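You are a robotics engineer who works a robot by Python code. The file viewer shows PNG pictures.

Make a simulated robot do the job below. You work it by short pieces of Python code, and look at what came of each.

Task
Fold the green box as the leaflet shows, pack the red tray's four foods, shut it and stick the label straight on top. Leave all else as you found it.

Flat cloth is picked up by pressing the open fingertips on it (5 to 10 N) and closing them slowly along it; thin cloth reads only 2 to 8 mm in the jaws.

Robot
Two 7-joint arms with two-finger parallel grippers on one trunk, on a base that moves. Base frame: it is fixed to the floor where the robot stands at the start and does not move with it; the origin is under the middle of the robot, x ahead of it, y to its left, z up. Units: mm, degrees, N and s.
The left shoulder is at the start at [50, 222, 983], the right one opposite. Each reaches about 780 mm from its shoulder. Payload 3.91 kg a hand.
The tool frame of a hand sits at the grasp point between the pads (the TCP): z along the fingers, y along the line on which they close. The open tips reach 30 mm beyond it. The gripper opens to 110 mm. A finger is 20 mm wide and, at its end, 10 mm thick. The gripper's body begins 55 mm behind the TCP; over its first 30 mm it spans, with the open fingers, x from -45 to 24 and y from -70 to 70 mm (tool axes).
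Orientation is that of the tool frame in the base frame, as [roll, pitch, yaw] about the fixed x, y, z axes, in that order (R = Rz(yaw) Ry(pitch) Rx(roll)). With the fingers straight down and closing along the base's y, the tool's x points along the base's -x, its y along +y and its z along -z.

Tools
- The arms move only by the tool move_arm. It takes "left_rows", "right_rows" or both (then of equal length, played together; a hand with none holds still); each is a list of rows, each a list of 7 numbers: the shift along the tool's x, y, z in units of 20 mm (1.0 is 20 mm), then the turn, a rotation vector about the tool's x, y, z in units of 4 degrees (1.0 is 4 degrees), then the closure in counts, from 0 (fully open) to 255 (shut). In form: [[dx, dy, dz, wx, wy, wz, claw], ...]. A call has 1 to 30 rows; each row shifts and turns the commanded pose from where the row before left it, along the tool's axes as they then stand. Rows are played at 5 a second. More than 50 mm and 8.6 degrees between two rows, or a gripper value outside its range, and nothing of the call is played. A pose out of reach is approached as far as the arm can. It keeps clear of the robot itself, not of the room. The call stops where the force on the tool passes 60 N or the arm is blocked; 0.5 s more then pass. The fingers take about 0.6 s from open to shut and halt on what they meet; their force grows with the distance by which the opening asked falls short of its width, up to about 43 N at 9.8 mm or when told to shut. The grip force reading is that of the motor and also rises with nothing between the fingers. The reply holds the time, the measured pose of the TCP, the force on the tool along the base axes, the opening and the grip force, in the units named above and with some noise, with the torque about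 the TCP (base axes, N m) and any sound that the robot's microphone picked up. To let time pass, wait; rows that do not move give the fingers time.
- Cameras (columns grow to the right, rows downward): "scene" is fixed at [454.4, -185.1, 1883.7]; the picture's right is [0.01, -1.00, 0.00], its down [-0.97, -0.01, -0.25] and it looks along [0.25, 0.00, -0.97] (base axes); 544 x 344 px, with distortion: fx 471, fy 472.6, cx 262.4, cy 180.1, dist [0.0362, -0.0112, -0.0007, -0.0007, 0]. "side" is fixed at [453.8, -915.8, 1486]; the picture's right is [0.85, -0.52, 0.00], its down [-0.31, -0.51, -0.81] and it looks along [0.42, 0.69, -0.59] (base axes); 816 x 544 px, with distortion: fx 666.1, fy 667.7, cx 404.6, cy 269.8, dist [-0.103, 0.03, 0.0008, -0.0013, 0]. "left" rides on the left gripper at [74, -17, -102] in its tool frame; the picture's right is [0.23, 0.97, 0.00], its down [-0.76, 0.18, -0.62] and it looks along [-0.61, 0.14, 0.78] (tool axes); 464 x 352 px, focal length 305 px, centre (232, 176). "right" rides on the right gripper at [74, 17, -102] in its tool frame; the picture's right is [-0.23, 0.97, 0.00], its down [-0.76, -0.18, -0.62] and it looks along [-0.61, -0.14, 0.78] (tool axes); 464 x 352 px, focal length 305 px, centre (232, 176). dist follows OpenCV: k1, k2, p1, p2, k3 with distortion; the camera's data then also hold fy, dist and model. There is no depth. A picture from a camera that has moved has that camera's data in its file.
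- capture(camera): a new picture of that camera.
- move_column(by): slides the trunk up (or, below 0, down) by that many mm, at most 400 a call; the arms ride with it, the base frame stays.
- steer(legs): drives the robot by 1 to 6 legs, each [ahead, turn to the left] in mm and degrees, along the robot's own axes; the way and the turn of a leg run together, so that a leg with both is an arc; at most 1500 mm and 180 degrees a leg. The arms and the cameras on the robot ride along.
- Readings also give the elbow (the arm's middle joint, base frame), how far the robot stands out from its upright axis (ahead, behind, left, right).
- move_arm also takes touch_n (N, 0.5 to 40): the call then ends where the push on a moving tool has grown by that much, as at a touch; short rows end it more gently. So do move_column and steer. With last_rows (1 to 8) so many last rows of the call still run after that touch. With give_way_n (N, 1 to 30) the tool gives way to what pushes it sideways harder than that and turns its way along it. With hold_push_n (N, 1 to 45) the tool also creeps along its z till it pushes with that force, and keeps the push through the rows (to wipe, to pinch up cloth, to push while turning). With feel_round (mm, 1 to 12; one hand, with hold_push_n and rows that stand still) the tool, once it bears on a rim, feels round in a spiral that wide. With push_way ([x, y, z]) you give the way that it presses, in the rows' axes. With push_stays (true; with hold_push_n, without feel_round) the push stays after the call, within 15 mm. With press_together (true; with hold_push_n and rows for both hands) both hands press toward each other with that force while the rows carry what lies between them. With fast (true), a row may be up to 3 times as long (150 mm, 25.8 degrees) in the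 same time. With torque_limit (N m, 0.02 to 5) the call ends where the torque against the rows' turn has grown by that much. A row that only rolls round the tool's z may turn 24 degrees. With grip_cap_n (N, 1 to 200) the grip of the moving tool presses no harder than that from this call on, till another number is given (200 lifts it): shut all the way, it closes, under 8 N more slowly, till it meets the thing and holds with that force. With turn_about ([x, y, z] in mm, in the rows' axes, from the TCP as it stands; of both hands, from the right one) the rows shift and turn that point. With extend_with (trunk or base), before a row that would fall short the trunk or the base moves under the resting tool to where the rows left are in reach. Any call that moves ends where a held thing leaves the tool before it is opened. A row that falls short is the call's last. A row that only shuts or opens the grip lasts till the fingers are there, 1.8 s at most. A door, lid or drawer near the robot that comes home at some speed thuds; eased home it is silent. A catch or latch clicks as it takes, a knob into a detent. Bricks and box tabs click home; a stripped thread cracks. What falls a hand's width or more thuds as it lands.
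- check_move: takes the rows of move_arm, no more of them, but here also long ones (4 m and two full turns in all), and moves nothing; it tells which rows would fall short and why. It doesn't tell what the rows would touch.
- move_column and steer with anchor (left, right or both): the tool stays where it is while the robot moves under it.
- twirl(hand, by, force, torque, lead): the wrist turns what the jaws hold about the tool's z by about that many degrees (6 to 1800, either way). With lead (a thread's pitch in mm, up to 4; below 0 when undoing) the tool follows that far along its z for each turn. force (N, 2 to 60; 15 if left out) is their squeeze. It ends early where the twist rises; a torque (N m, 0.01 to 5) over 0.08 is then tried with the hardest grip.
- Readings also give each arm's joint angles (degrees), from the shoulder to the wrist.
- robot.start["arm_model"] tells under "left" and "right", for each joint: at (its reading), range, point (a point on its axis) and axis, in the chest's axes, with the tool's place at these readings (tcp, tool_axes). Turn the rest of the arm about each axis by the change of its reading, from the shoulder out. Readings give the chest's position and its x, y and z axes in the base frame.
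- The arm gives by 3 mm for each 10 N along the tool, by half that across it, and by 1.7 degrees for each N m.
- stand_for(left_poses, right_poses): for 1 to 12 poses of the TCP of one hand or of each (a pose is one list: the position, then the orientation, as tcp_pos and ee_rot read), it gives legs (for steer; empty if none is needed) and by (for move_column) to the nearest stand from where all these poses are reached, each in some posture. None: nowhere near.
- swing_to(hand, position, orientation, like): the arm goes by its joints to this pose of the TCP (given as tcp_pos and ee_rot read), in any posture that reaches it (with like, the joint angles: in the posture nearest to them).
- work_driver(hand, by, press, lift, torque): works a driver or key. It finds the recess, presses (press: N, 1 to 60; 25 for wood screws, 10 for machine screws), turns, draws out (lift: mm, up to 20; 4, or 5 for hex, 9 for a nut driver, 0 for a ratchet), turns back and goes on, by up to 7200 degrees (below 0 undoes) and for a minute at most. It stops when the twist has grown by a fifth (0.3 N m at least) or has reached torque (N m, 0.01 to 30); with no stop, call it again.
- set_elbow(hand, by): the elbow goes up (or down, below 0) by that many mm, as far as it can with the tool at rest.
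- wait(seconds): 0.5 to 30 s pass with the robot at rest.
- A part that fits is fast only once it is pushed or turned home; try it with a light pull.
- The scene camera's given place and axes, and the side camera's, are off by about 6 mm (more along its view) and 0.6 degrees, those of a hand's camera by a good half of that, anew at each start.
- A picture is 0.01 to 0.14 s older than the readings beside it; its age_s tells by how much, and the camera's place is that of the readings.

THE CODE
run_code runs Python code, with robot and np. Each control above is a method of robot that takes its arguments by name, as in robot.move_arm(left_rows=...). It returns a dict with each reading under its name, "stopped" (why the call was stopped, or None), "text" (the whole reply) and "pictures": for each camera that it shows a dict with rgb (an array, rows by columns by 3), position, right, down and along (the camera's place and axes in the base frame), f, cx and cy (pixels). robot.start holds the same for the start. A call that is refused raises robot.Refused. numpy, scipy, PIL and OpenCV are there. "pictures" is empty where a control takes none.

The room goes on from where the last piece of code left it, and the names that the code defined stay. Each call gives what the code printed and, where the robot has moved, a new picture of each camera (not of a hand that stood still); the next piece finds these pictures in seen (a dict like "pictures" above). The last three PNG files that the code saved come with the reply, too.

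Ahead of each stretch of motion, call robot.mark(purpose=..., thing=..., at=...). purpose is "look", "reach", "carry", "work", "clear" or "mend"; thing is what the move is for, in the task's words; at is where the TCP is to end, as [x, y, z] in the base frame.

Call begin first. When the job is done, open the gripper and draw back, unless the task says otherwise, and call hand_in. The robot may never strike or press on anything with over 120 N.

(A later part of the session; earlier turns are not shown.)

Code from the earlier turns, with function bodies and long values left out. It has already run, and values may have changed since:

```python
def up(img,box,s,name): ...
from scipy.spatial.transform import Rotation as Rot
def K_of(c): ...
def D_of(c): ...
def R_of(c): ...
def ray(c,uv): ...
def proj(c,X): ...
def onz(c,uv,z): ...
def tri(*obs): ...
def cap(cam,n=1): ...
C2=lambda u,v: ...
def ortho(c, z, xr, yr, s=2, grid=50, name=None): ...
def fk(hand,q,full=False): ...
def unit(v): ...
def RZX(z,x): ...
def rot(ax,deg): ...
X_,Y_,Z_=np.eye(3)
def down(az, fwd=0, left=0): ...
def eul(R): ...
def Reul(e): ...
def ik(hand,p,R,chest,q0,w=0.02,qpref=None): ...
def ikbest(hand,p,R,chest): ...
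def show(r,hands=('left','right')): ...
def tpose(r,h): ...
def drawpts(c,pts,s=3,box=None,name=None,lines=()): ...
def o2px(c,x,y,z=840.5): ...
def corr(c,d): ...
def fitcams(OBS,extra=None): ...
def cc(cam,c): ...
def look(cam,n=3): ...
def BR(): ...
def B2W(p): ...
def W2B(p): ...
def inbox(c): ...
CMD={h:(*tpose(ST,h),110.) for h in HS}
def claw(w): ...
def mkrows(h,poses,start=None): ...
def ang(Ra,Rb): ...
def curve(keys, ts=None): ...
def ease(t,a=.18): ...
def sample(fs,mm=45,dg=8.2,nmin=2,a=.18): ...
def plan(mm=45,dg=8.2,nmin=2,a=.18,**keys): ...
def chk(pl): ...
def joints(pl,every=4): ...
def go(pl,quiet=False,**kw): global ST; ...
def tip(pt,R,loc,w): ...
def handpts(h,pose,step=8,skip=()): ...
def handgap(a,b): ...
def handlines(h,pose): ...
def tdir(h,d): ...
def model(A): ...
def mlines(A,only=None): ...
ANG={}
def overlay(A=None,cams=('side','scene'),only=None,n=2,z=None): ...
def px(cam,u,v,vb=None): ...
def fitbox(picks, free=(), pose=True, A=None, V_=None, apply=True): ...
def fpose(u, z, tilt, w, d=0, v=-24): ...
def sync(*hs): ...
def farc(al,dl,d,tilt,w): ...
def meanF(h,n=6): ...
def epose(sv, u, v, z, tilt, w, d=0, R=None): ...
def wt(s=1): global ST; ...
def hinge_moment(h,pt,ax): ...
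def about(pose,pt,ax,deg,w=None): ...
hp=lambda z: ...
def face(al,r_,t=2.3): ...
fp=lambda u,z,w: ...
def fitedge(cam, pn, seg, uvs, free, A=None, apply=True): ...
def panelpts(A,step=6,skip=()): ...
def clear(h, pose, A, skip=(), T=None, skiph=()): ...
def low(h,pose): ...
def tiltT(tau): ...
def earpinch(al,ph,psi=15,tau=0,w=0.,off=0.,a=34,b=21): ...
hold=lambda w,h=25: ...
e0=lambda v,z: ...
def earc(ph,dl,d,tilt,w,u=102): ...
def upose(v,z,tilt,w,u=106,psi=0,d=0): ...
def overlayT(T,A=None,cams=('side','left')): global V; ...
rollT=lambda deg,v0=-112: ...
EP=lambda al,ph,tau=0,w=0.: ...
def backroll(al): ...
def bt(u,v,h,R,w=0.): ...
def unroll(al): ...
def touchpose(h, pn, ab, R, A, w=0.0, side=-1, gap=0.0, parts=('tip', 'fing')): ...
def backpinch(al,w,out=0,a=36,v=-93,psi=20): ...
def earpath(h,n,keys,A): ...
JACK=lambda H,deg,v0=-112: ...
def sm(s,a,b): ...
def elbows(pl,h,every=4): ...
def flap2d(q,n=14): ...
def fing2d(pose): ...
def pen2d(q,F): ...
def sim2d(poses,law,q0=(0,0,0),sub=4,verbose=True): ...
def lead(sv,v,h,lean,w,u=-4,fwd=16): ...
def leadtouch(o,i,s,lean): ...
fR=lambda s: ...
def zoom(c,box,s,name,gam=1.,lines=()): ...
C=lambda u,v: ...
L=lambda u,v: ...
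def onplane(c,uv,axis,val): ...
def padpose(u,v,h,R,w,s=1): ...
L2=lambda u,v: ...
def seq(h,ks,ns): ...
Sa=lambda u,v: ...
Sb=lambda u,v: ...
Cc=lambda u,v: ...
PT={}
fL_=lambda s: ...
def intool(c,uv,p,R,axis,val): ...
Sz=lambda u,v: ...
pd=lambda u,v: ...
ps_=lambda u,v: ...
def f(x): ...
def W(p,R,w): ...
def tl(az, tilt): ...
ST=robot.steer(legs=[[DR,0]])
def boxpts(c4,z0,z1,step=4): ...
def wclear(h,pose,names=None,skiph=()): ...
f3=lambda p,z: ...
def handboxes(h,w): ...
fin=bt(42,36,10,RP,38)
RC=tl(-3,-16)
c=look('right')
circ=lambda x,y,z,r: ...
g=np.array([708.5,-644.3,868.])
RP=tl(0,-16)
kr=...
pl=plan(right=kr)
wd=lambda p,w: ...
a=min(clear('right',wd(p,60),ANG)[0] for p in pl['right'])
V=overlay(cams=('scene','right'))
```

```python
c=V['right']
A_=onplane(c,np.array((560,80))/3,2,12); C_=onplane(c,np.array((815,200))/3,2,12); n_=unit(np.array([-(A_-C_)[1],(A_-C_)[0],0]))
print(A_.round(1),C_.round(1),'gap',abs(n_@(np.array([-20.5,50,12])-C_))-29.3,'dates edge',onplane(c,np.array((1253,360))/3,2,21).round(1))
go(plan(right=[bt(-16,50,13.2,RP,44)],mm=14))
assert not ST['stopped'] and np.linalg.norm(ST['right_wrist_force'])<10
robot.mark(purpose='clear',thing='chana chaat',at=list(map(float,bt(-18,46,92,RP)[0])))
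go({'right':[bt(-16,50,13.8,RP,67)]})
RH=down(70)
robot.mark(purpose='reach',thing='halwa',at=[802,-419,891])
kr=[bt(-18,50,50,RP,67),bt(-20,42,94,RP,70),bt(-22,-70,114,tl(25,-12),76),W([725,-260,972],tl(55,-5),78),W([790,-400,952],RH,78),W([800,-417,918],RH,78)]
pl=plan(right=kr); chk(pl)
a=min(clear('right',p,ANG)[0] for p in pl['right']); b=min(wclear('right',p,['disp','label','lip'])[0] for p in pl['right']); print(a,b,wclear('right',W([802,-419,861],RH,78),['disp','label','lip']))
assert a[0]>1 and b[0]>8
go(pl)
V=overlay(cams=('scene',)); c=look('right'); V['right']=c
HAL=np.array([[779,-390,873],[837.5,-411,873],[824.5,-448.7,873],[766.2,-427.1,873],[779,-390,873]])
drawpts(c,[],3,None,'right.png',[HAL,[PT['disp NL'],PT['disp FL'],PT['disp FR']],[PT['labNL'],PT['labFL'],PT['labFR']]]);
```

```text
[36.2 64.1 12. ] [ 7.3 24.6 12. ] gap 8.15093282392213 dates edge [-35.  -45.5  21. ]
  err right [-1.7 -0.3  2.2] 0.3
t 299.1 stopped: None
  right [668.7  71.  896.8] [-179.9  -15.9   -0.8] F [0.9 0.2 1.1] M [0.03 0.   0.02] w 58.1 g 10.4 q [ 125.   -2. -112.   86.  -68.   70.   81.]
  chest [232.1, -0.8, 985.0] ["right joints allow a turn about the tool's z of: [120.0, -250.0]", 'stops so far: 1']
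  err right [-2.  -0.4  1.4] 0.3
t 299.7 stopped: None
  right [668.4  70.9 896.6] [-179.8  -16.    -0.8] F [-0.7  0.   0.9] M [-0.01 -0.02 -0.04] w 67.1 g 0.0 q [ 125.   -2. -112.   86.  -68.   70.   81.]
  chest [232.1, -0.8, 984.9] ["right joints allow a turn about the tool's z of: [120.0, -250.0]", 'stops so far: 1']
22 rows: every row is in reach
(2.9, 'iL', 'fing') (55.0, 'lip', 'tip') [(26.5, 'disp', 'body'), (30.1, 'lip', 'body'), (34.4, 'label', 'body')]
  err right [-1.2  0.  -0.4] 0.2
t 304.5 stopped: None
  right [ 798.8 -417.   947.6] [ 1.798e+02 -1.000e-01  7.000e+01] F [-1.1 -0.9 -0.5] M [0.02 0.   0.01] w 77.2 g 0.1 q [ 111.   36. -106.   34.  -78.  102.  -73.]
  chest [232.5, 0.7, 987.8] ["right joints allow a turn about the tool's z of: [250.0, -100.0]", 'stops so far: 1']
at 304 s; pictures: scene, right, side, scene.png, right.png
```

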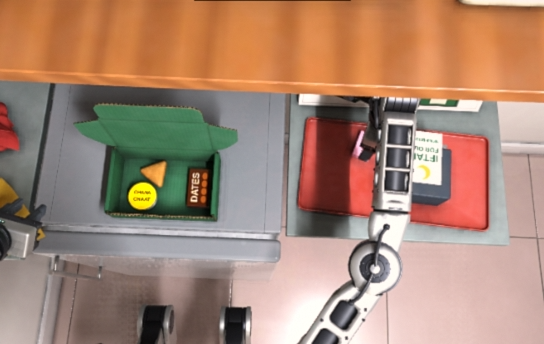

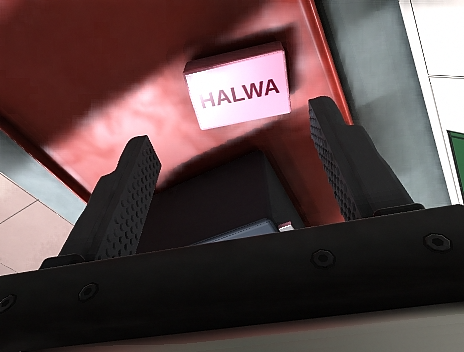

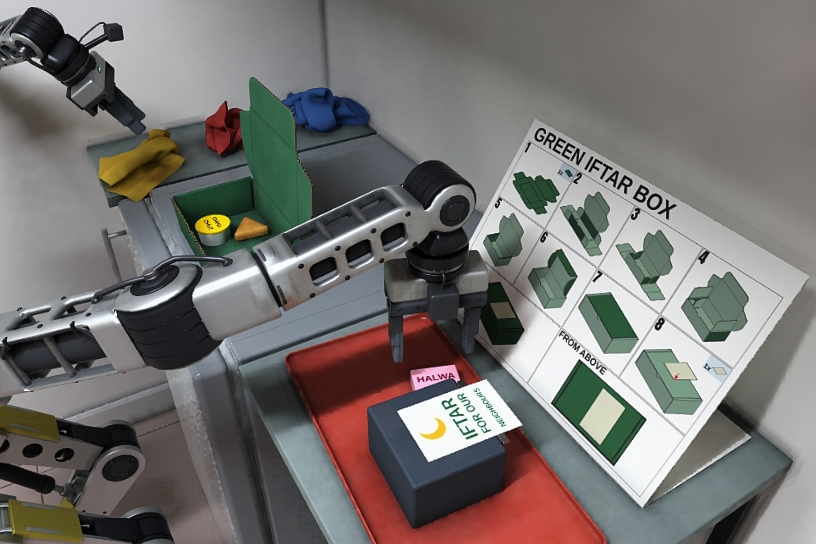

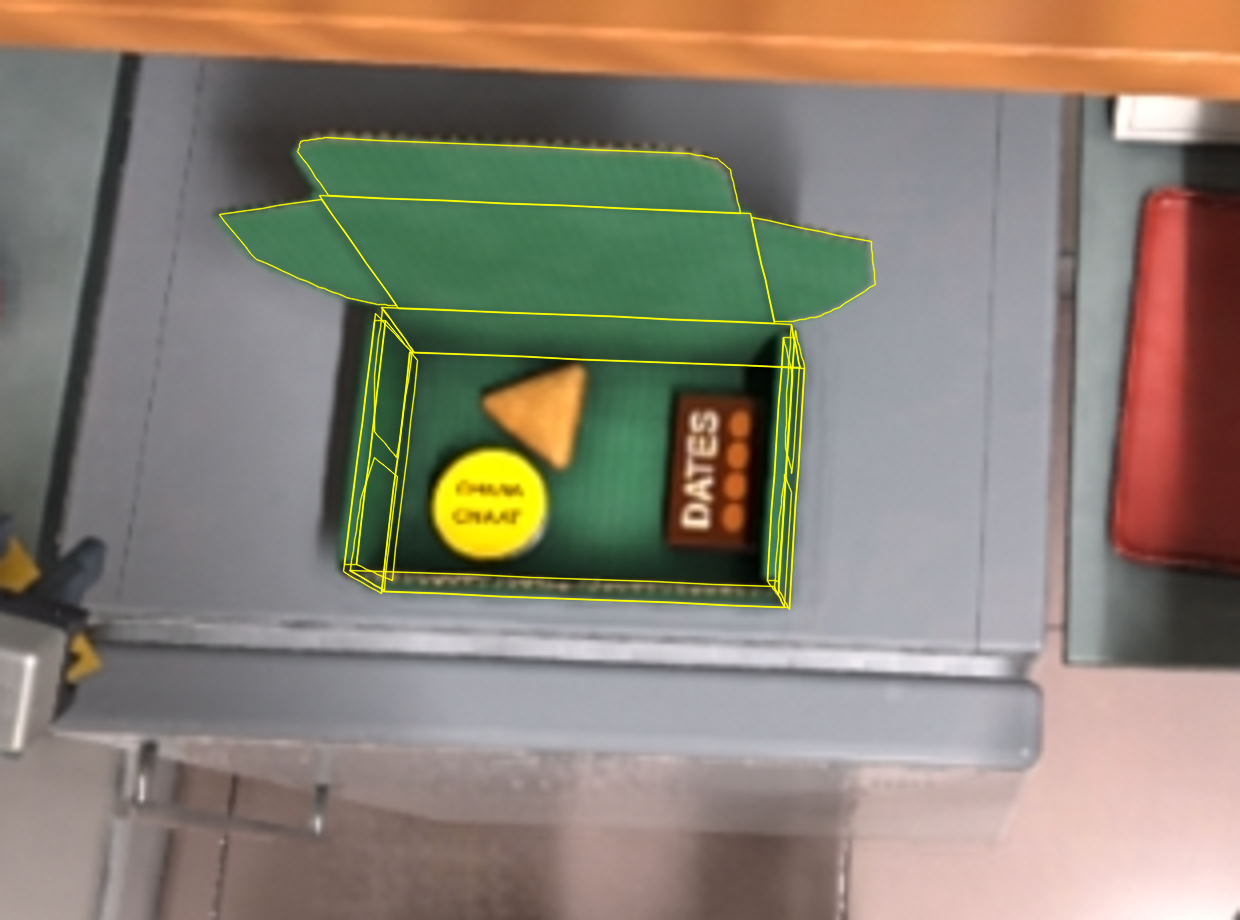

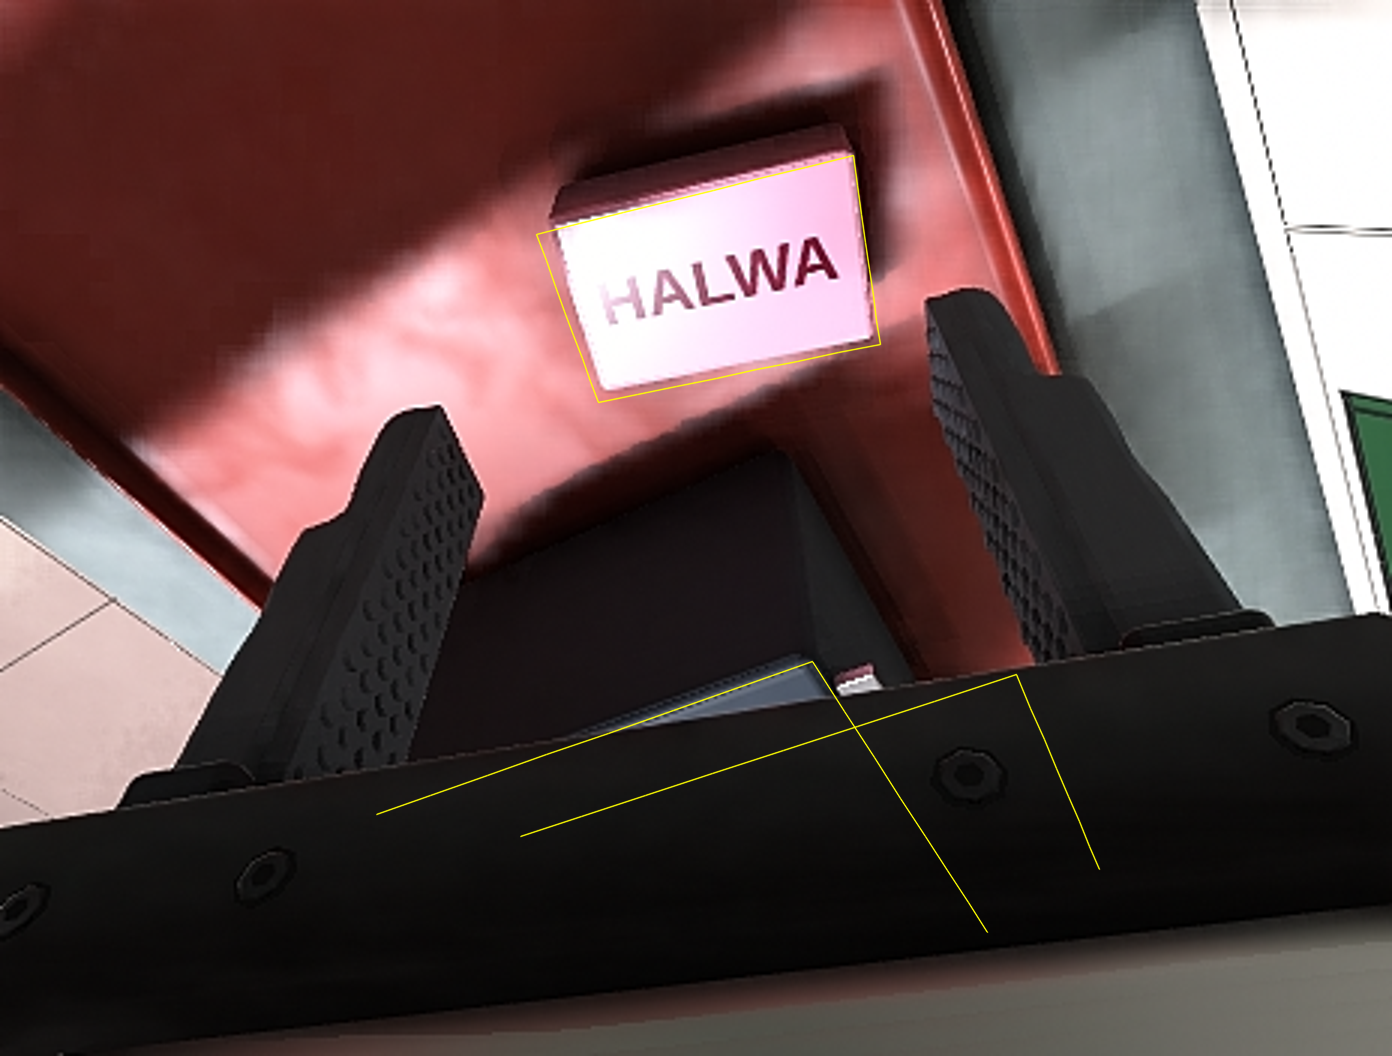

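```python
g=np.array([803.3,-417.7,862.3])
go(plan(right=[W(g+[-0.5,0,25],RH,72),W(g,RH,72)],mm=22))
assert not ST['stopped'] and np.linalg.norm(ST['right_wrist_force'])<5
zt=ST['right_tcp_pos'][2]-30-855
go({'right':[W(g,RH,44)]},grip_cap_n=9)
assert 54<ST['right_gripper_width']<65
R9=down(90)
robot.mark(purpose='carry',thing='halwa',at=list(map(float,bt(6,-14,zt,R9)[0])))
kr=[W(g+[-3,3,40],RH,44),W([765,-355,945],down(74),44),W([705,-220,960],down(85),44),bt(4,-90,102,R9,44),bt(5,-17,88,R9,44),bt(6,-14,55,R9,44),bt(6,-14,zt-.8,R9,44)]
pl=plan(right=kr,mm=38); chk(pl)
a=min(clear('right',wd(p,60),ANG,skip=('base',))[0] for p in pl['right']); print(a,min(wclear('right',wd(p,60),['disp','label'])[0] for p in pl['right']),zt)
assert a[0]>5
go(pl)
V=overlay(cams=('right',))
```

```text
err right [-2.  -0.7  0.9] 0.2
t 306.0 stopped: None
  right [ 801.3 -418.4  893.2] [179.8   0.   70. ] F [ 0.   0.2 -0.3] M [-0.01 -0.03  0.03] w 72.7 g 0.1 q [ 106.   40. -106.   41.  -78.   96.  -70.]
  chest [232.5, 0.7, 987.8] ["right joints allow a turn about the tool's z of: [240.0, -100.0]", 'stops so far: 1']
  err right [-1.8 -0.7  1. ] 0.3
t 307.1 stopped: None
  right [ 801.5 -418.4  893.3] [179.7   0.   70. ] F [ 0.  -0.6  0.3] M [0.02 0.01 0.  ] w 59.7 g 7.3 q [ 106.   40. -106.   41.  -78.   96.  -70.]
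  chest [232.5, 0.7, 987.8] ["right joints allow a turn about the tool's z of: [240.0, -100.0]", 'stops so far: 1']
22 rows: every row is in reach
(9.4, 'lid', 'wide') (32.0, 'disp', 'body') 8.200000000000045
  err right [-1.3 -0.4  2.1] 0.1
t 311.8 stopped: None
  right [698.3   6.4 892.1] [ 1.80e+02 -1.00e-01  8.91e+01] F [0.4 1.  1.3] M [ 0.01  0.01 -0.02] w 59.7 g 7.9 q [ 112.    9. -103.   77.  -67.   86.  -24.]
  chest [232.6, 0.0, 983.9] ["right joints allow a turn about the tool's z of: [220.0, -150.0]", 'stops so far: 1']
at 312 s; pictures: scene, right, side, right.png
```

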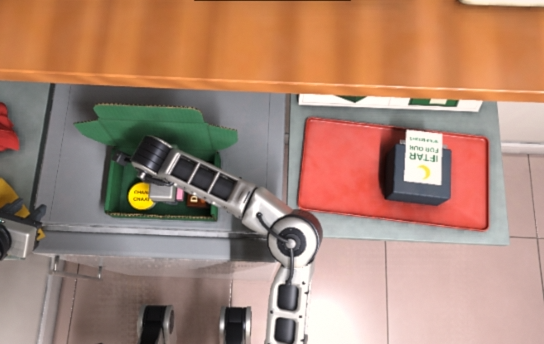

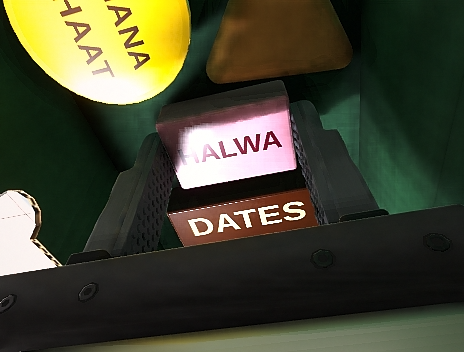

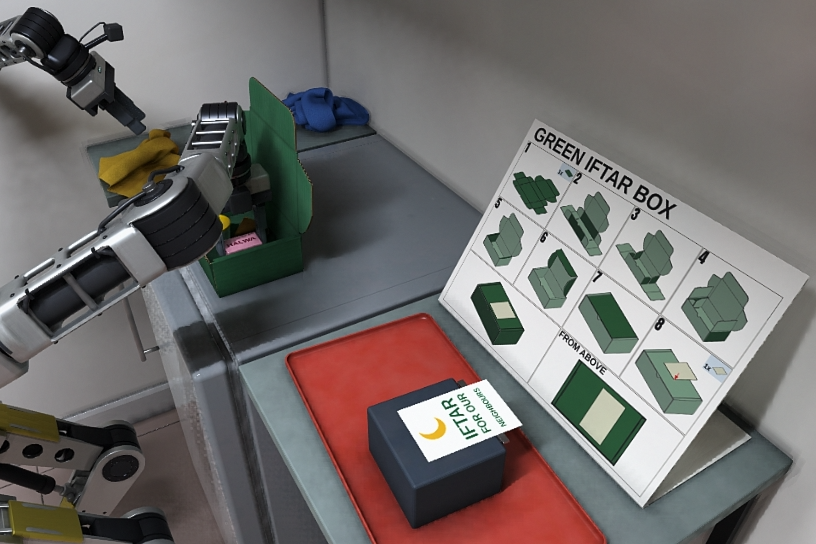

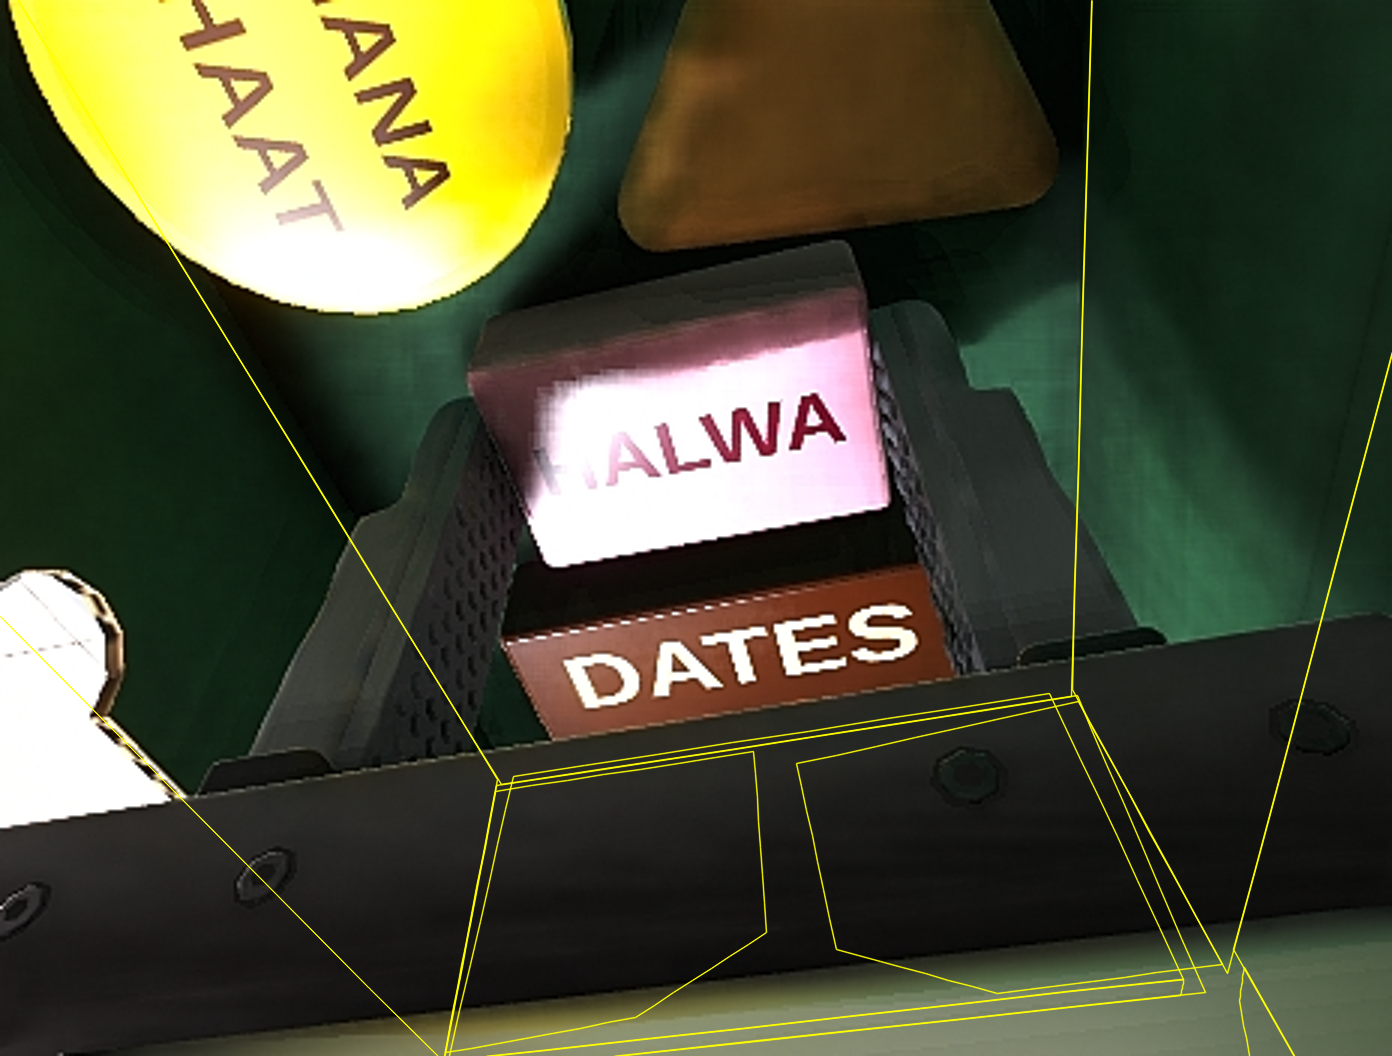

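```python
def AA(**k): A=dict(ANG); A.update(k); return A
def flappose(h,A,w,back=0.,a0=92,r0=26,p=50,dz=0.):
    sv=1 if h=='left' else -1; model(A); R,t=model.FR['fL' if sv>0 else 'fR']; s,c_=np.sin(np.radians(p)),np.cos(np.radians(p))
    z=-(s*R[:,0]+c_*sv*R[:,1]); x=c_*R[:,0]-s*sv*R[:,1]
    return bt(*(t+R@[a0,sv*r0,-1+dz]-z*back),RZX(z,x),w)
def tuckpose(A,w,back=0.,rho=27,v=77.5,dz=0.):
    model(A); R,t=model.FR['tuck']
    return bt(*(t+R@[rho,v+back,-1+dz]),RZX(-R[:,1],R[:,0]),w)
print(ANG)
def run_ik(h,poses,q=None,every=3,tag=''):
    q=np.array(ST[h+'_joint angles'],float) if q is None else q; ch=np.array(ST['chest position'])
    for i,(p,R,w) in enumerate(poses):
        q,e=ik(h,p,R,ch,q)
        if i%every==0 or i==len(poses)-1 or e>1:
            pts=fk(h,q,True)[2]; print(tag,h,i,'el',(pts[3]+ch).round(),'wr',(pts[5]+ch).round(),q.round(),round(e,1))
    return q
def path(ks,n): f=curve(ks); return [f(s) for s in np.linspace(0,1,n+1)[1:]]
L0=ANG['lid']
qL=run_ik('left',path([CMD['left'],tuckpose(ANG,30,50),tuckpose(ANG,30)],14),every=7,tag='reach')
qL=run_ik('left',[tuckpose(AA(tuck=f),0) for f in np.linspace(0,128,9)],qL,4,'tuck')
for f in (0,45,90,110,128): print(f,clear('left',tuckpose(AA(tuck=f),2.6),AA(tuck=f),skip=('tuck',)))
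A1=AA(tuck=67)
qL=run_ik('left',path([tuckpose(A1,30,40),flappose('left',A1,30,50),flappose('left',A1,30)],12),qL,6,'toflap')
qR=run_ik('right',path([CMD['right'],bt(0,-40,110,down(90),60),flappose('right',A1,30,50),flappose('right',A1,30)],14),None,7,'toflap')
sts=[AA(tuck=67,fL=f,fR=f) for f in np.linspace(0,94,8)]+[AA(tuck=67,fL=92,fR=92,lid=l) for l in np.linspace(8,60,8)]
for h,q in (('left',qL),('right',qR)): run_ik(h,[flappose(h,A,0) for A in sts],q,3,'fold')
for A in sts[::3]: print(round(A['fL']),round(A['lid']),clear('left',flappose('left',A,2.6),A,skip=('fL',)),handgap(flappose('left',A,2.6),flappose('right',A,2.6)).round())
```

```text
{'F': 90, 'eFL': 90, 'eFR': 90, 'eBL': 90, 'B': np.float64(85.34620078619785), 'lid': np.float64(0.12218148739847337), 'oR': 90, 'oL': 90, 'eBR': 90, 'iL': 180, 'iR': 180}
reach left 0 el [ 361.  495. 1076.] wr [ 516.  280. 1191.] [ 141.   70. -101.  122.  -77.   80.   32.] 0.0
reach left 7 el [ 457.  461. 1019.] wr [ 729.  404. 1098.] [101.  57. -84.  73. -14.  69. -62.] 0.0
reach left 13 el [ 519.  402. 1010.] wr [ 787.  317. 1077.] [ 95.  41. -80.  63.  -8.  70. -71.] 0.0
tuck left 0 el [ 519.  402. 1010.] wr [ 787.  317. 1077.] [ 95.  41. -80.  63.  -8.  70. -71.] 0.0
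tuck left 4 el [506. 419. 975.] wr [ 761.  317. 1065.] [  86.   45.  -66.   73.  -18.   66. -129.] 0.0
tuck left 8 el [535. 316. 856.] wr [ 761.  317. 1036.] [  59.   19.   -7.   75.  -70.   90. -171.] 0.1
0 [(15.6, 'lid', 'tip'), (16.5, 'fL', 'body'), (128.1, 'sL', 'rear')]
45 [(10.3, 'fL', 'body'), (16.6, 'lid', 'tip'), (105.7, 'sL', 'body')]
90 [(4.1, 'fL', 'body'), (17.0, 'lid', 'tip'), (87.3, 'sL', 'wide')]
110 [(2.1, 'fL', 'rack'), (10.7, 'lid', 'fing'), (77.6, 'sL', 'wide')]
128 [(2.1, 'fL', 'rack'), (4.5, 'lid', 'fing'), (72.8, 'oL', 'wide')]
toflap left 0 el [534. 362. 906.] wr [ 756.  363. 1091.] [ 69.  29. -15.  69. -65.  92. -99.] 0.0
toflap left 6 el [ 553.  339. 1030.] wr [ 785.  332. 1202.] [ 96.  25. -38.  44. -81. 114. -62.] 0.0
toflap left 11 el [ 550.  344. 1032.] wr [ 794.  288. 1177.] [ 98.  27. -57.  48. -69. 107. -54.] 0.0
toflap right 0 el [ 554. -249. 1104.] wr [ 696.    2. 1112.] [ 115.    9. -101.   76.  -65.   90.  -25.] 0.0
toflap right 7 el [ 529. -326. 1116.] wr [ 741. -162. 1225.] [118.  24. -91.  63. -55.  98. -42.] 0.0
toflap right 13 el [ 536. -352. 1072.] wr [ 785. -249. 1177.] [109.  30. -85.  55. -48.  92. -53.] 0.0
fold left 0 el [ 550.  344. 1032.] wr [ 794.  288. 1177.] [ 98.  27. -57.  48. -69. 107. -54.] 0.0
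fold left 3 el [ 512.  410. 1019.] wr [ 685.  250. 1185.] [ 96.  42. -59.  87. -82.  88.  -1.] 0.0
fold left 6 el [ 524.  384. 1052.] wr [ 626.  151. 1190.] [ 104.   36.  -68.  100. -102.   96.   51.] 0.0
fold left 9 el [ 520.  391. 1050.] wr [ 557.  119. 1142.] [ 104.   38.  -72.  119. -118.   98.   75.] 0.0
fold left 12 el [ 514.  407. 1019.] wr [ 487.  121. 1044.] [  98.   42.  -82.  140. -149.  100.   90.] 0.0
fold left 13 el [ 519.  402. 1011.] wr [ 478.  116. 1008.] [  97.   41.  -89.  143. -163.  103.   95.] 6.1
fold left 14 el [ 513.  343. 1131.] wr [475. 109. 966.] [ 125.   27. -127.  143. -163.  102.  128.] 13.9
fold left 15 el [ 512.  250. 1172.] wr [468. 113. 922.] [ 132.    8. -145.  143. -163.  109.  154.] 10.4
fold right 0 el [ 536. -352. 1072.] wr [ 785. -249. 1177.] [109.  30. -85.  55. -48.  92. -53.] 0.0
fold right 3 el [ 486. -407. 1099.] wr [ 677. -208. 1185.] [120.  42. -94.  90. -65.  69.   2.] 0.0
fold right 6 el [ 482. -358. 1159.] wr [ 622. -107. 1190.] [ 132.   31. -104.   98.  -83.   74.   59.] 0.0
fold right 9 el [ 470. -347. 1180.] wr [ 553.  -73. 1142.] [ 138.   28. -109.  115. -102.   75.   91.] 0.0
fold right 12 el [ 484. -328. 1177.] wr [ 484.  -72. 1044.] [ 135.   24. -115.  136. -133.   87.  121.] 0.0
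fold right 15 el [ 530. -240. 1149.] wr [457. -71. 927.] [ 126.    6. -133.  140. -158.  114.  145.] 0.0
0 0 [(17.0, 'lid', 'tip'), (39.8, 'tuck', 'tip'), (84.8, 'sL', 'tip')] 239.0
40 0 [(17.9, 'lid', 'tip'), (33.1, 'tuck', 'fing'), (83.6, 'sL', 'tip')] 217.0
81 0 [(13.4, 'tuck', 'fing'), (18.4, 'lid', 'tip'), (83.4, 'sL', 'tip')] 104.0
92 15 [(9.5, 'tuck', 'fing'), (18.1, 'lid', 'tip'), (73.3, 'sL', 'tip')] 73.0
92 38 [(9.5, 'tuck', 'fing'), (18.1, 'lid', 'tip'), (48.7, 'sL', 'tip')] 73.0
92 60 [(9.5, 'tuck', 'fing'), (10.9, 'sL', 'fing'), (11.9, 'oL', 'fing')] 73.0
at 312 s; pictures: none, as the robot has not moved
```

```python
def tuckpose(A,w,back=0.,rho=32,v=79,dz=0.):
    model(A); R,t=model.FR['tuck']
    return bt(*(t+R@[rho,v+back,-1+dz]),RZX(-R[:,1],-R[:,0]),w)
def run_ik(h,poses,q=None,every=3,tag='',up=0):
    q=np.array(ST[h+'_joint angles'],float) if q is None else q; ch=np.array(ST['chest position'])+[0,0,up]
    for i,(p,R,w) in enumerate(poses):
        q,e=ik(h,p,R,ch,q)
        if (every and i%every==0) or i==len(poses)-1 or e>1:
            pts=fk(h,q,True)[2]; print(tag,h,i,'el',(pts[3]+ch).round(),'wr',(pts[5]+ch).round(),q.round(),round(e,1))
    return q
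for f in (0,45,90,110,128): print(f,clear('left',tuckpose(AA(tuck=f),2.6),AA(tuck=f),skip=('tuck',)))
for up in (130,220):
    print('--- up',up)
    qL=run_ik('left',path([CMD['left'],tuckpose(ANG,30,50),tuckpose(ANG,30)],24),every=0,tag='reach',up=up)
    qL=run_ik('left',[tuckpose(AA(tuck=f),0) for f in np.linspace(0,128,12)],qL,0,'tuck',up)
    qL=run_ik('left',path([tuckpose(A1,30,40),flappose('left',A1,30,50),flappose('left',A1,30)],18),qL,0,'toflap',up)
    qR=run_ik('right',path([CMD['right'],bt(0,-40,110,down(90),60),flappose('right',A1,30,50),flappose('right',A1,30)],20),None,0,'toflap',up)
    for h,q in (('left',qL),('right',qR)):
        q=run_ik(h,[flappose(h,A,0) for A in sts[:8]],q,0,'fold',up); q=run_ik(h,[flappose(h,A,0) for A in sts[8:]],q,3,'lower',up)
        run_ik(h,[flappose(h,sts[-2],0,b) for b in (0,20,40)],q,0,'back',up)
```

```text
0 [(20.6, 'lid', 'tip'), (24.6, 'fL', 'tip'), (109.0, 'oL', 'cam')]
45 [(21.6, 'lid', 'tip'), (24.4, 'fL', 'tip'), (109.7, 'oL', 'cam')]
90 [(10.3, 'fL', 'body'), (22.0, 'lid', 'tip'), (88.2, 'sL', 'wide')]
110 [(3.6, 'fL', 'rack'), (15.4, 'lid', 'fing'), (77.6, 'sL', 'wide')]
128 [(3.6, 'fL', 'rack'), (8.7, 'lid', 'fing'), (71.8, 'oL', 'wide')]
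--- up 130
reach left 23 el [ 516.  408. 1121.] wr [ 787.  318. 1082.] [  93.   42. -101.   65.    9.   69.   86.] 0.0
tuck left 11 el [ 489.  427. 1048.] wr [ 756.  319. 1034.] [ 71.  47. -74.  75. -12.  65. -36.] 0.0
toflap left 17 el [ 527.  391. 1138.] wr [ 794.  288. 1177.] [ 95.  38. -87.  63. -51.  84. -64.] 0.0
toflap right 19 el [ 531. -384. 1144.] wr [ 785. -249. 1177.] [ 97.  37. -90.  68. -51.  78. -57.] 0.0
fold left 7 el [ 518.  380. 1208.] wr [ 624.  112. 1190.] [ 113.   36. -102.  111. -107.   78.   80.] 0.0
lower left 0 el [ 510.  395. 1201.] wr [ 587.  119. 1167.] [ 112.   39. -103.  120. -119.   77.   88.] 0.0
lower left 3 el [ 520.  396. 1165.] wr [ 506.  120. 1080.] [ 104.   39. -113.  138. -157.   89.  110.] 0.0
lower left 5 el [ 546.  258. 1249.] wr [ 473.  113. 1010.] [ 120.    9. -146.  139. -163.  101.  152.] 6.3
lower left 6 el [ 563.  231. 1216.] wr [462.  99. 980.] [ 113.    4. -146.  136. -163.  112.  155.] 19.2
lower left 7 el [ 567.  222. 1203.] wr [467.  90. 967.] [ 111.    2. -146.  133. -163.  114.  156.] 39.0
back left 0 el [ 563.  231. 1216.] wr [462.  99. 980.] [ 113.    4. -146.  136. -163.  112.  155.] 19.2
back left 1 el [ 562.  230. 1218.] wr [447. 104. 985.] [ 114.    4. -146.  140. -163.  114.  156.] 17.7
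back left 2 el [ 560.  230. 1223.] wr [434. 110. 992.] [ 115.    4. -146.  143. -163.  114.  157.] 21.9
fold right 7 el [ 529. -339. 1234.] wr [ 620.  -68. 1190.] [ 117.   27. -107.  107. -104.   76.   88.] 0.0
lower right 0 el [ 525. -348. 1232.] wr [ 584.  -73. 1167.] [ 117.   29. -109.  117. -115.   76.   96.] 0.0
lower right 3 el [ 545. -326. 1209.] wr [ 503.  -72. 1079.] [ 112.   24. -118.  133. -148.   92.  122.] 0.0
lower right 6 el [ 565. -195. 1207.] wr [461. -71. 967.] [ 111.   -3. -144.  132. -161.  114.  157.] 0.0
lower right 7 el [ 563. -175. 1202.] wr [465. -63. 955.] [ 111.   -7. -146.  129. -158.  114.  160.] 25.2
back right 1 el [ 550. -151. 1225.] wr [441. -69. 970.] [ 116.  -12. -146.  135. -151.  114.  167.] 2.0
back right 2 el [ 541. -130. 1232.] wr [424. -69. 975.] [ 118.  -16. -145.  137. -145.  114.  171.] 6.9
--- up 220
reach left 23 el [ 521.  396. 1163.] wr [ 787.  318. 1082.] [ 81.  40. -99.  60.   7.  71.  77.] 0.0
tuck left 11 el [ 489.  408. 1096.] wr [ 756.  319. 1034.] [ 61.  42. -73.  66. -14.  69. -45.] 0.0
toflap left 17 el [ 526.  394. 1186.] wr [ 794.  288. 1177.] [ 86.  39. -87.  65. -54.  76. -69.] 0.0
toflap right 19 el [ 531. -386. 1196.] wr [ 785. -249. 1177.] [ 88.  37. -92.  70. -53.  69. -63.] 0.0
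fold left 7 el [ 532.  385. 1218.] wr [ 624.  112. 1190.] [  94.   37.  -97.  113. -125.   79.   84.] 0.0
lower left 0 el [ 524.  398. 1208.] wr [ 587.  119. 1167.] [  92.   40.  -99.  121. -137.   79.   90.] 0.0
lower left 3 el [ 554.  288. 1310.] wr [ 506.  119. 1080.] [ 115.   15. -146.  132. -163.   84.  146.] 0.9
lower left 4 el [ 568.  258. 1284.] wr [ 489.  103. 1054.] [ 109.    9. -146.  131. -163.   96.  150.] 15.4
lower left 5 el [ 577.  233. 1253.] wr [ 475.   87. 1025.] [ 103.    4. -146.  127. -163.  107.  153.] 29.3
lower left 6 el [ 580.  216. 1225.] wr [ 468.   73. 1000.] [  97.    1. -146.  123. -163.  114.  155.] 44.1
lower left 7 el [ 581.  210. 1212.] wr [475.  64. 986.] [  95.   -0. -146.  119. -163.  114.  155.] 64.5
back left 0 el [ 580.  216. 1225.] wr [ 468.   73. 1000.] [  97.    1. -146.  123. -163.  114.  155.] 44.1
back left 1 el [ 580.  218. 1228.] wr [ 455.   79. 1008.] [  98.    1. -146.  127. -163.  114.  155.] 45.2
back left 2 el [ 580.  218. 1232.] wr [ 442.   84. 1016.] [  99.    1. -146.  130. -163.  114.  156.] 49.0
fold right 7 el [ 552. -343. 1245.] wr [ 620.  -68. 1190.] [ 100.   28. -104.  109. -121.   78.   93.] 0.0
lower right 0 el [ 549. -351. 1238.] wr [ 584.  -73. 1167.] [  99.   29. -107.  117. -133.   80.  100.] 0.0
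lower right 3 el [ 567. -306. 1236.] wr [ 503.  -72. 1079.] [  99.   19. -127.  128. -163.   94.  129.] 0.0
lower right 5 el [ 578. -200. 1242.] wr [ 470.  -65. 1010.] [ 100.   -2. -146.  124. -163.  108.  155.] 5.7
lower right 6 el [ 578. -186. 1217.] wr [465. -51. 988.] [  96.   -5. -146.  119. -163.  114.  155.] 22.4
lower right 7 el [ 578. -180. 1204.] wr [472. -41. 974.] [  93.   -6. -146.  115. -163.  114.  155.] 47.0
back right 0 el [ 578. -186. 1217.] wr [465. -51. 988.] [  96.   -5. -146.  119. -163.  114.  155.] 22.4
back right 1 el [ 578. -186. 1221.] wr [453. -57. 995.] [  96.   -5. -146.  123. -163.  114.  156.] 26.9
back right 2 el [ 578. -185. 1224.] wr [ 440.  -62. 1002.] [  97.   -5. -146.  126. -163.  114.  157.] 34.9
at 312 s; pictures: none, as the robot has not moved
```

```python
def sh(ps,s): return (ps[0]+BR()@[s,0,0],ps[1],ps[2])
R9=down(90); zt0=W2B(CMD['right'][0])[2]-30
kl=[bt(0,235,205,down(-60,20,-35),32),tuckpose(ANG,32,75),tuckpose(ANG,32,40)]
def midR(a,b,f): return Rot.from_rotvec(f*Rot.from_matrix(b@a.T).as_rotvec()).as_matrix()@a
e_=tuckpose(ANG,32,75); kl[0]=(B2W([10,250,215]),midR(CMD['left'][1],e_[1],.55),32); kl[1]=(e_[0]+[-6,0,0],midR(CMD['left'][1],e_[1],.95),32)
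f_=flappose('right',ANG,32,62)
kr=[bt(5,-14,50,R9,70),bt(2,-22,96,R9,66),bt(5,-130,175,midR(R9,f_[1],.55),45),bt(45,-172,212,f_[1],34),f_,flappose('right',ANG,32,44)]
old=CMD['right']; CMD['right']=wd(old,70)
pl=plan(left=kl,right=kr,mm=40); CMD['right']=old
chk(pl)
print(min(clear('right',p,ANG,skip=('base',))[0] for p in pl['right']),min(clear('left',p,ANG)[0] for p in pl['left']),min(handgap(a,b) for a,b in zip(pl['left'][::2],pl['right'][::2])),min(low('left',p) for p in pl['left']))
qL=run_ik('left',pl['left'],every=5); qR=run_ik('right',pl['right'],every=5)
qL=run_ik('left',[tuckpose(AA(tuck=f),0) for f in np.linspace(0,128,12)],qL,0,'tuck')
qL=run_ik('left',path([tuckpose(A1,30,40),flappose('left',A1,30,50),flappose('left',A1,30)],18),qL,0,'toflap')
for h,q in (('left',qL),('right',qR)):
    q=run_ik(h,[flappose(h,A,0) for A in sts[:8]],q,0,'fold')
    ps=[sh(flappose(h,AA(tuck=67,fL=90,fR=90,lid=l),0),65*max(0,l-8)/49) for l in np.linspace(5,57,10)]
    q=run_ik(h,ps,q,3,'lower'); run_ik(h,[sh(flappose(h,AA(tuck=67,fL=90,fR=90,lid=57),0,b),65) for b in (0,20,42)],q,0,'back')
```

```text
25 rows: every row is in reach
(9.7, 'lid', 'wide') (26.0, 'tuck', 'tip') 129.39054056473935 (132.9, 'cam')
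 left 0 el [ 369.  483. 1100.] wr [ 498.  243. 1197.] [ 145.   65. -102.  126.  -78.   91.   45.] 0.0
 left 5 el [ 394.  471. 1106.] wr [ 590.  298. 1229.] [ 139.   60. -104.  102.  -62.   95.   47.] 0.0
 left 10 el [ 445.  440. 1108.] wr [ 699.  368. 1224.] [ 129.   51. -105.   70.  -40.  103.   55.] 0.0
 left 15 el [ 500.  397. 1090.] wr [ 773.  414. 1183.] [ 117.   40. -104.   41.  -21.  112.   69.] 0.0
 left 20 el [ 512.  400. 1053.] wr [ 795.  402. 1109.] [ 107.   40. -100.   45.    1.   94.   96.] 0.0
 left 24 el [ 507.  410. 1042.] wr [ 788.  358. 1082.] [105.  43. -99.  58.   7.  77. 102.] 0.0
 right 0 el [ 560. -246. 1090.] wr [ 700.    7. 1082.] [ 112.    8. -102.   76.  -67.   87.  -24.] 0.0
 right 5 el [ 547. -242. 1120.] wr [ 696.    3. 1153.] [118.   8. -99.  71. -62.  95. -27.] 0.0
 right 10 el [ 527. -311. 1130.] wr [ 698.  -94. 1214.] [121.  21. -94.  74. -58.  98. -32.] 0.0
 right 15 el [ 501. -386. 1105.] wr [ 709. -234. 1235.] [119.  37. -87.  73. -50.  97. -40.] 0.0
 right 20 el [ 527. -352. 1097.] wr [ 776. -292. 1229.] [114.  30. -85.  46. -46. 102. -55.] 0.0
 right 24 el [ 534. -344. 1089.] wr [ 787. -277. 1210.] [112.  28. -85.  45. -47. 100. -56.] 0.0
tuck left 11 el [497. 429. 970.] wr [ 756.  319. 1034.] [ 85.  47. -71.  76. -14.  65. -19.] 0.0
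toflap left 5 el [ 547.  318. 1083.] wr [ 825.  349. 1157.] [ 112.   22. -115.   21.   -2.  114.  -29.] 3.6
toflap left 6 el [ 545.  312. 1093.] wr [ 822.  344. 1170.] [ 115.   21. -123.   21.   -0.  114.  -39.] 5.2
toflap left 7 el [ 544.  306. 1100.] wr [ 819.  339. 1181.] [ 116.   19. -127.   20.   -0.  114.  -48.] 4.8
toflap left 8 el [ 544.  301. 1104.] wr [ 817.  335. 1191.] [ 117.   18. -131.   19.   -0.  114.  -55.] 3.1
toflap left 17 el [ 511.  333. 1140.] wr [ 794.  288. 1177.] [ 127.   25. -135.   48.   -8.   90.  -76.] 0.0
fold left 7 el [ 394.  274. 1256.] wr [ 624.  112. 1190.] [ 161.   12. -146.   98.  -51.   49.   55.] 0.0
lower left 0 el [ 380.  293. 1257.] wr [ 601.  124. 1177.] [ 164.   16. -146.  106.  -60.   42.   59.] 0.0
lower left 3 el [ 374.  306. 1255.] wr [ 550.  125. 1114.] [ 165.   18. -145.  123. -106.   39.  104.] 0.0
lower left 6 el [ 426.  315. 1228.] wr [ 525.  126. 1034.] [ 153.   20. -143.  134. -144.   62.  133.] 0.0
lower left 9 el [ 494.  276. 1187.] wr [525. 115. 950.] [ 137.   13. -146.  134. -163.   89.  147.] 9.7
back left 0 el [ 494.  276. 1187.] wr [525. 115. 950.] [ 137.   13. -146.  134. -163.   89.  147.] 9.7
back left 1 el [ 492.  273. 1190.] wr [505. 118. 947.] [ 138.   12. -146.  138. -163.   93.  149.] 7.2
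back left 2 el [ 491.  269. 1192.] wr [483. 122. 944.] [ 138.   11. -146.  142. -163.   97.  150.] 3.9
fold right 7 el [ 485. -323. 1179.] wr [ 620.  -68. 1190.] [ 135.   23. -108.   95.  -83.   78.   74.] 0.0
lower right 0 el [ 476. -341. 1177.] wr [ 597.  -79. 1176.] [ 136.   27. -108.  103.  -88.   75.   76.] 0.0
lower right 3 el [ 471. -350. 1177.] wr [ 546.  -79. 1114.] [ 137.   29. -112.  120. -112.   73.   97.] 0.0
lower right 6 el [ 494. -336. 1161.] wr [ 522.  -78. 1034.] [ 132.   26. -119.  130. -141.   82.  117.] 0.0
lower right 9 el [ 522. -276. 1153.] wr [523. -78. 944.] [ 128.   13. -135.  130. -163.   96.  138.] 0.0
back right 2 el [ 523. -268. 1155.] wr [481. -77. 942.] [ 128.   12. -133.  138. -160.  105.  139.] 0.0
at 312 s; pictures: scene, side
```

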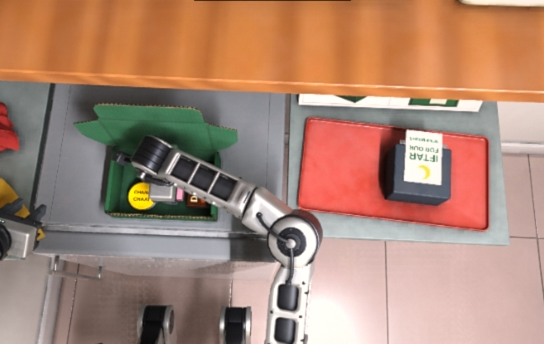

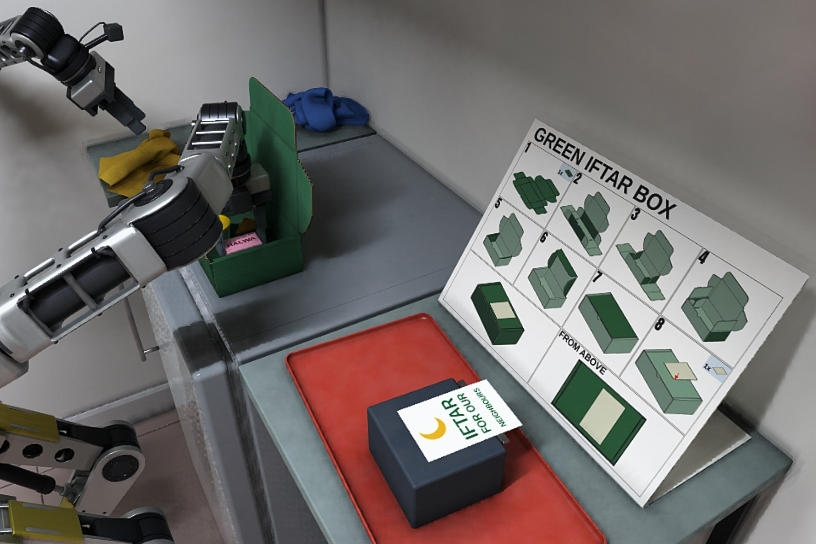

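```python
robot.mark(purpose='clear',thing='halwa',at=list(map(float,bt(2,-22,96,R9)[0])))
go({'right':[wd(CMD['right'],70)]})
robot.mark(purpose='reach',thing='green box lid flap and tuck',at=list(map(float,tuckpose(ANG,32)[0])))
go(pl)
V=overlay(cams=('scene','left','right'),only=('lid','tuck','fL','fR','B'))
```

```text
err right [-1.5 -0.1  0.5] 0.1
t 312.3 stopped: None
  right [698.1   6.7 890.5] [ 1.80e+02 -1.00e-01  8.91e+01] F [-0.8  0.1  0.4] M [-0.02 -0.01 -0.01] w 69.7 g 0.1 q [ 112.    9. -103.   77.  -67.   86.  -24.]
  chest [232.7, -0.1, 983.9] ["right joints allow a turn about the tool's z of: [220.0, -150.0]", 'stops so far: 1']
  err left [-1.1  0.5  0.1] 0.2
  err right [-1.1 -0.2  0.3] 0.6
t 318.0 stopped: None
  left [ 783.5  168.8 1082.5] [-89.4  85.3 179.5] F [-0.2 -0.6  0.3] M [ 0.   -0.01 -0.02] w 31.6 g 0.1 q [105.  43. -99.  58.   7.  77. 102.]
  right [ 776.5 -155.4 1065.4] [-173.8  -40.2   85.4] F [-0.2 -0.2 -0.6] M [0.   0.03 0.03] w 33.2 g 0.1 q [111.  29. -84.  47. -48. 100. -56.]
  chest [231.7, -0.2, 987.1] ["left joints allow a turn about the tool's z of: [300.0, -80.0]", "right joints allow a turn about the tool's z of: [240.0, -120.0]", 'stops so far: 1']
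at 318 s; pictures: scene, right, left, side, scene.png, left.png, right.png
```

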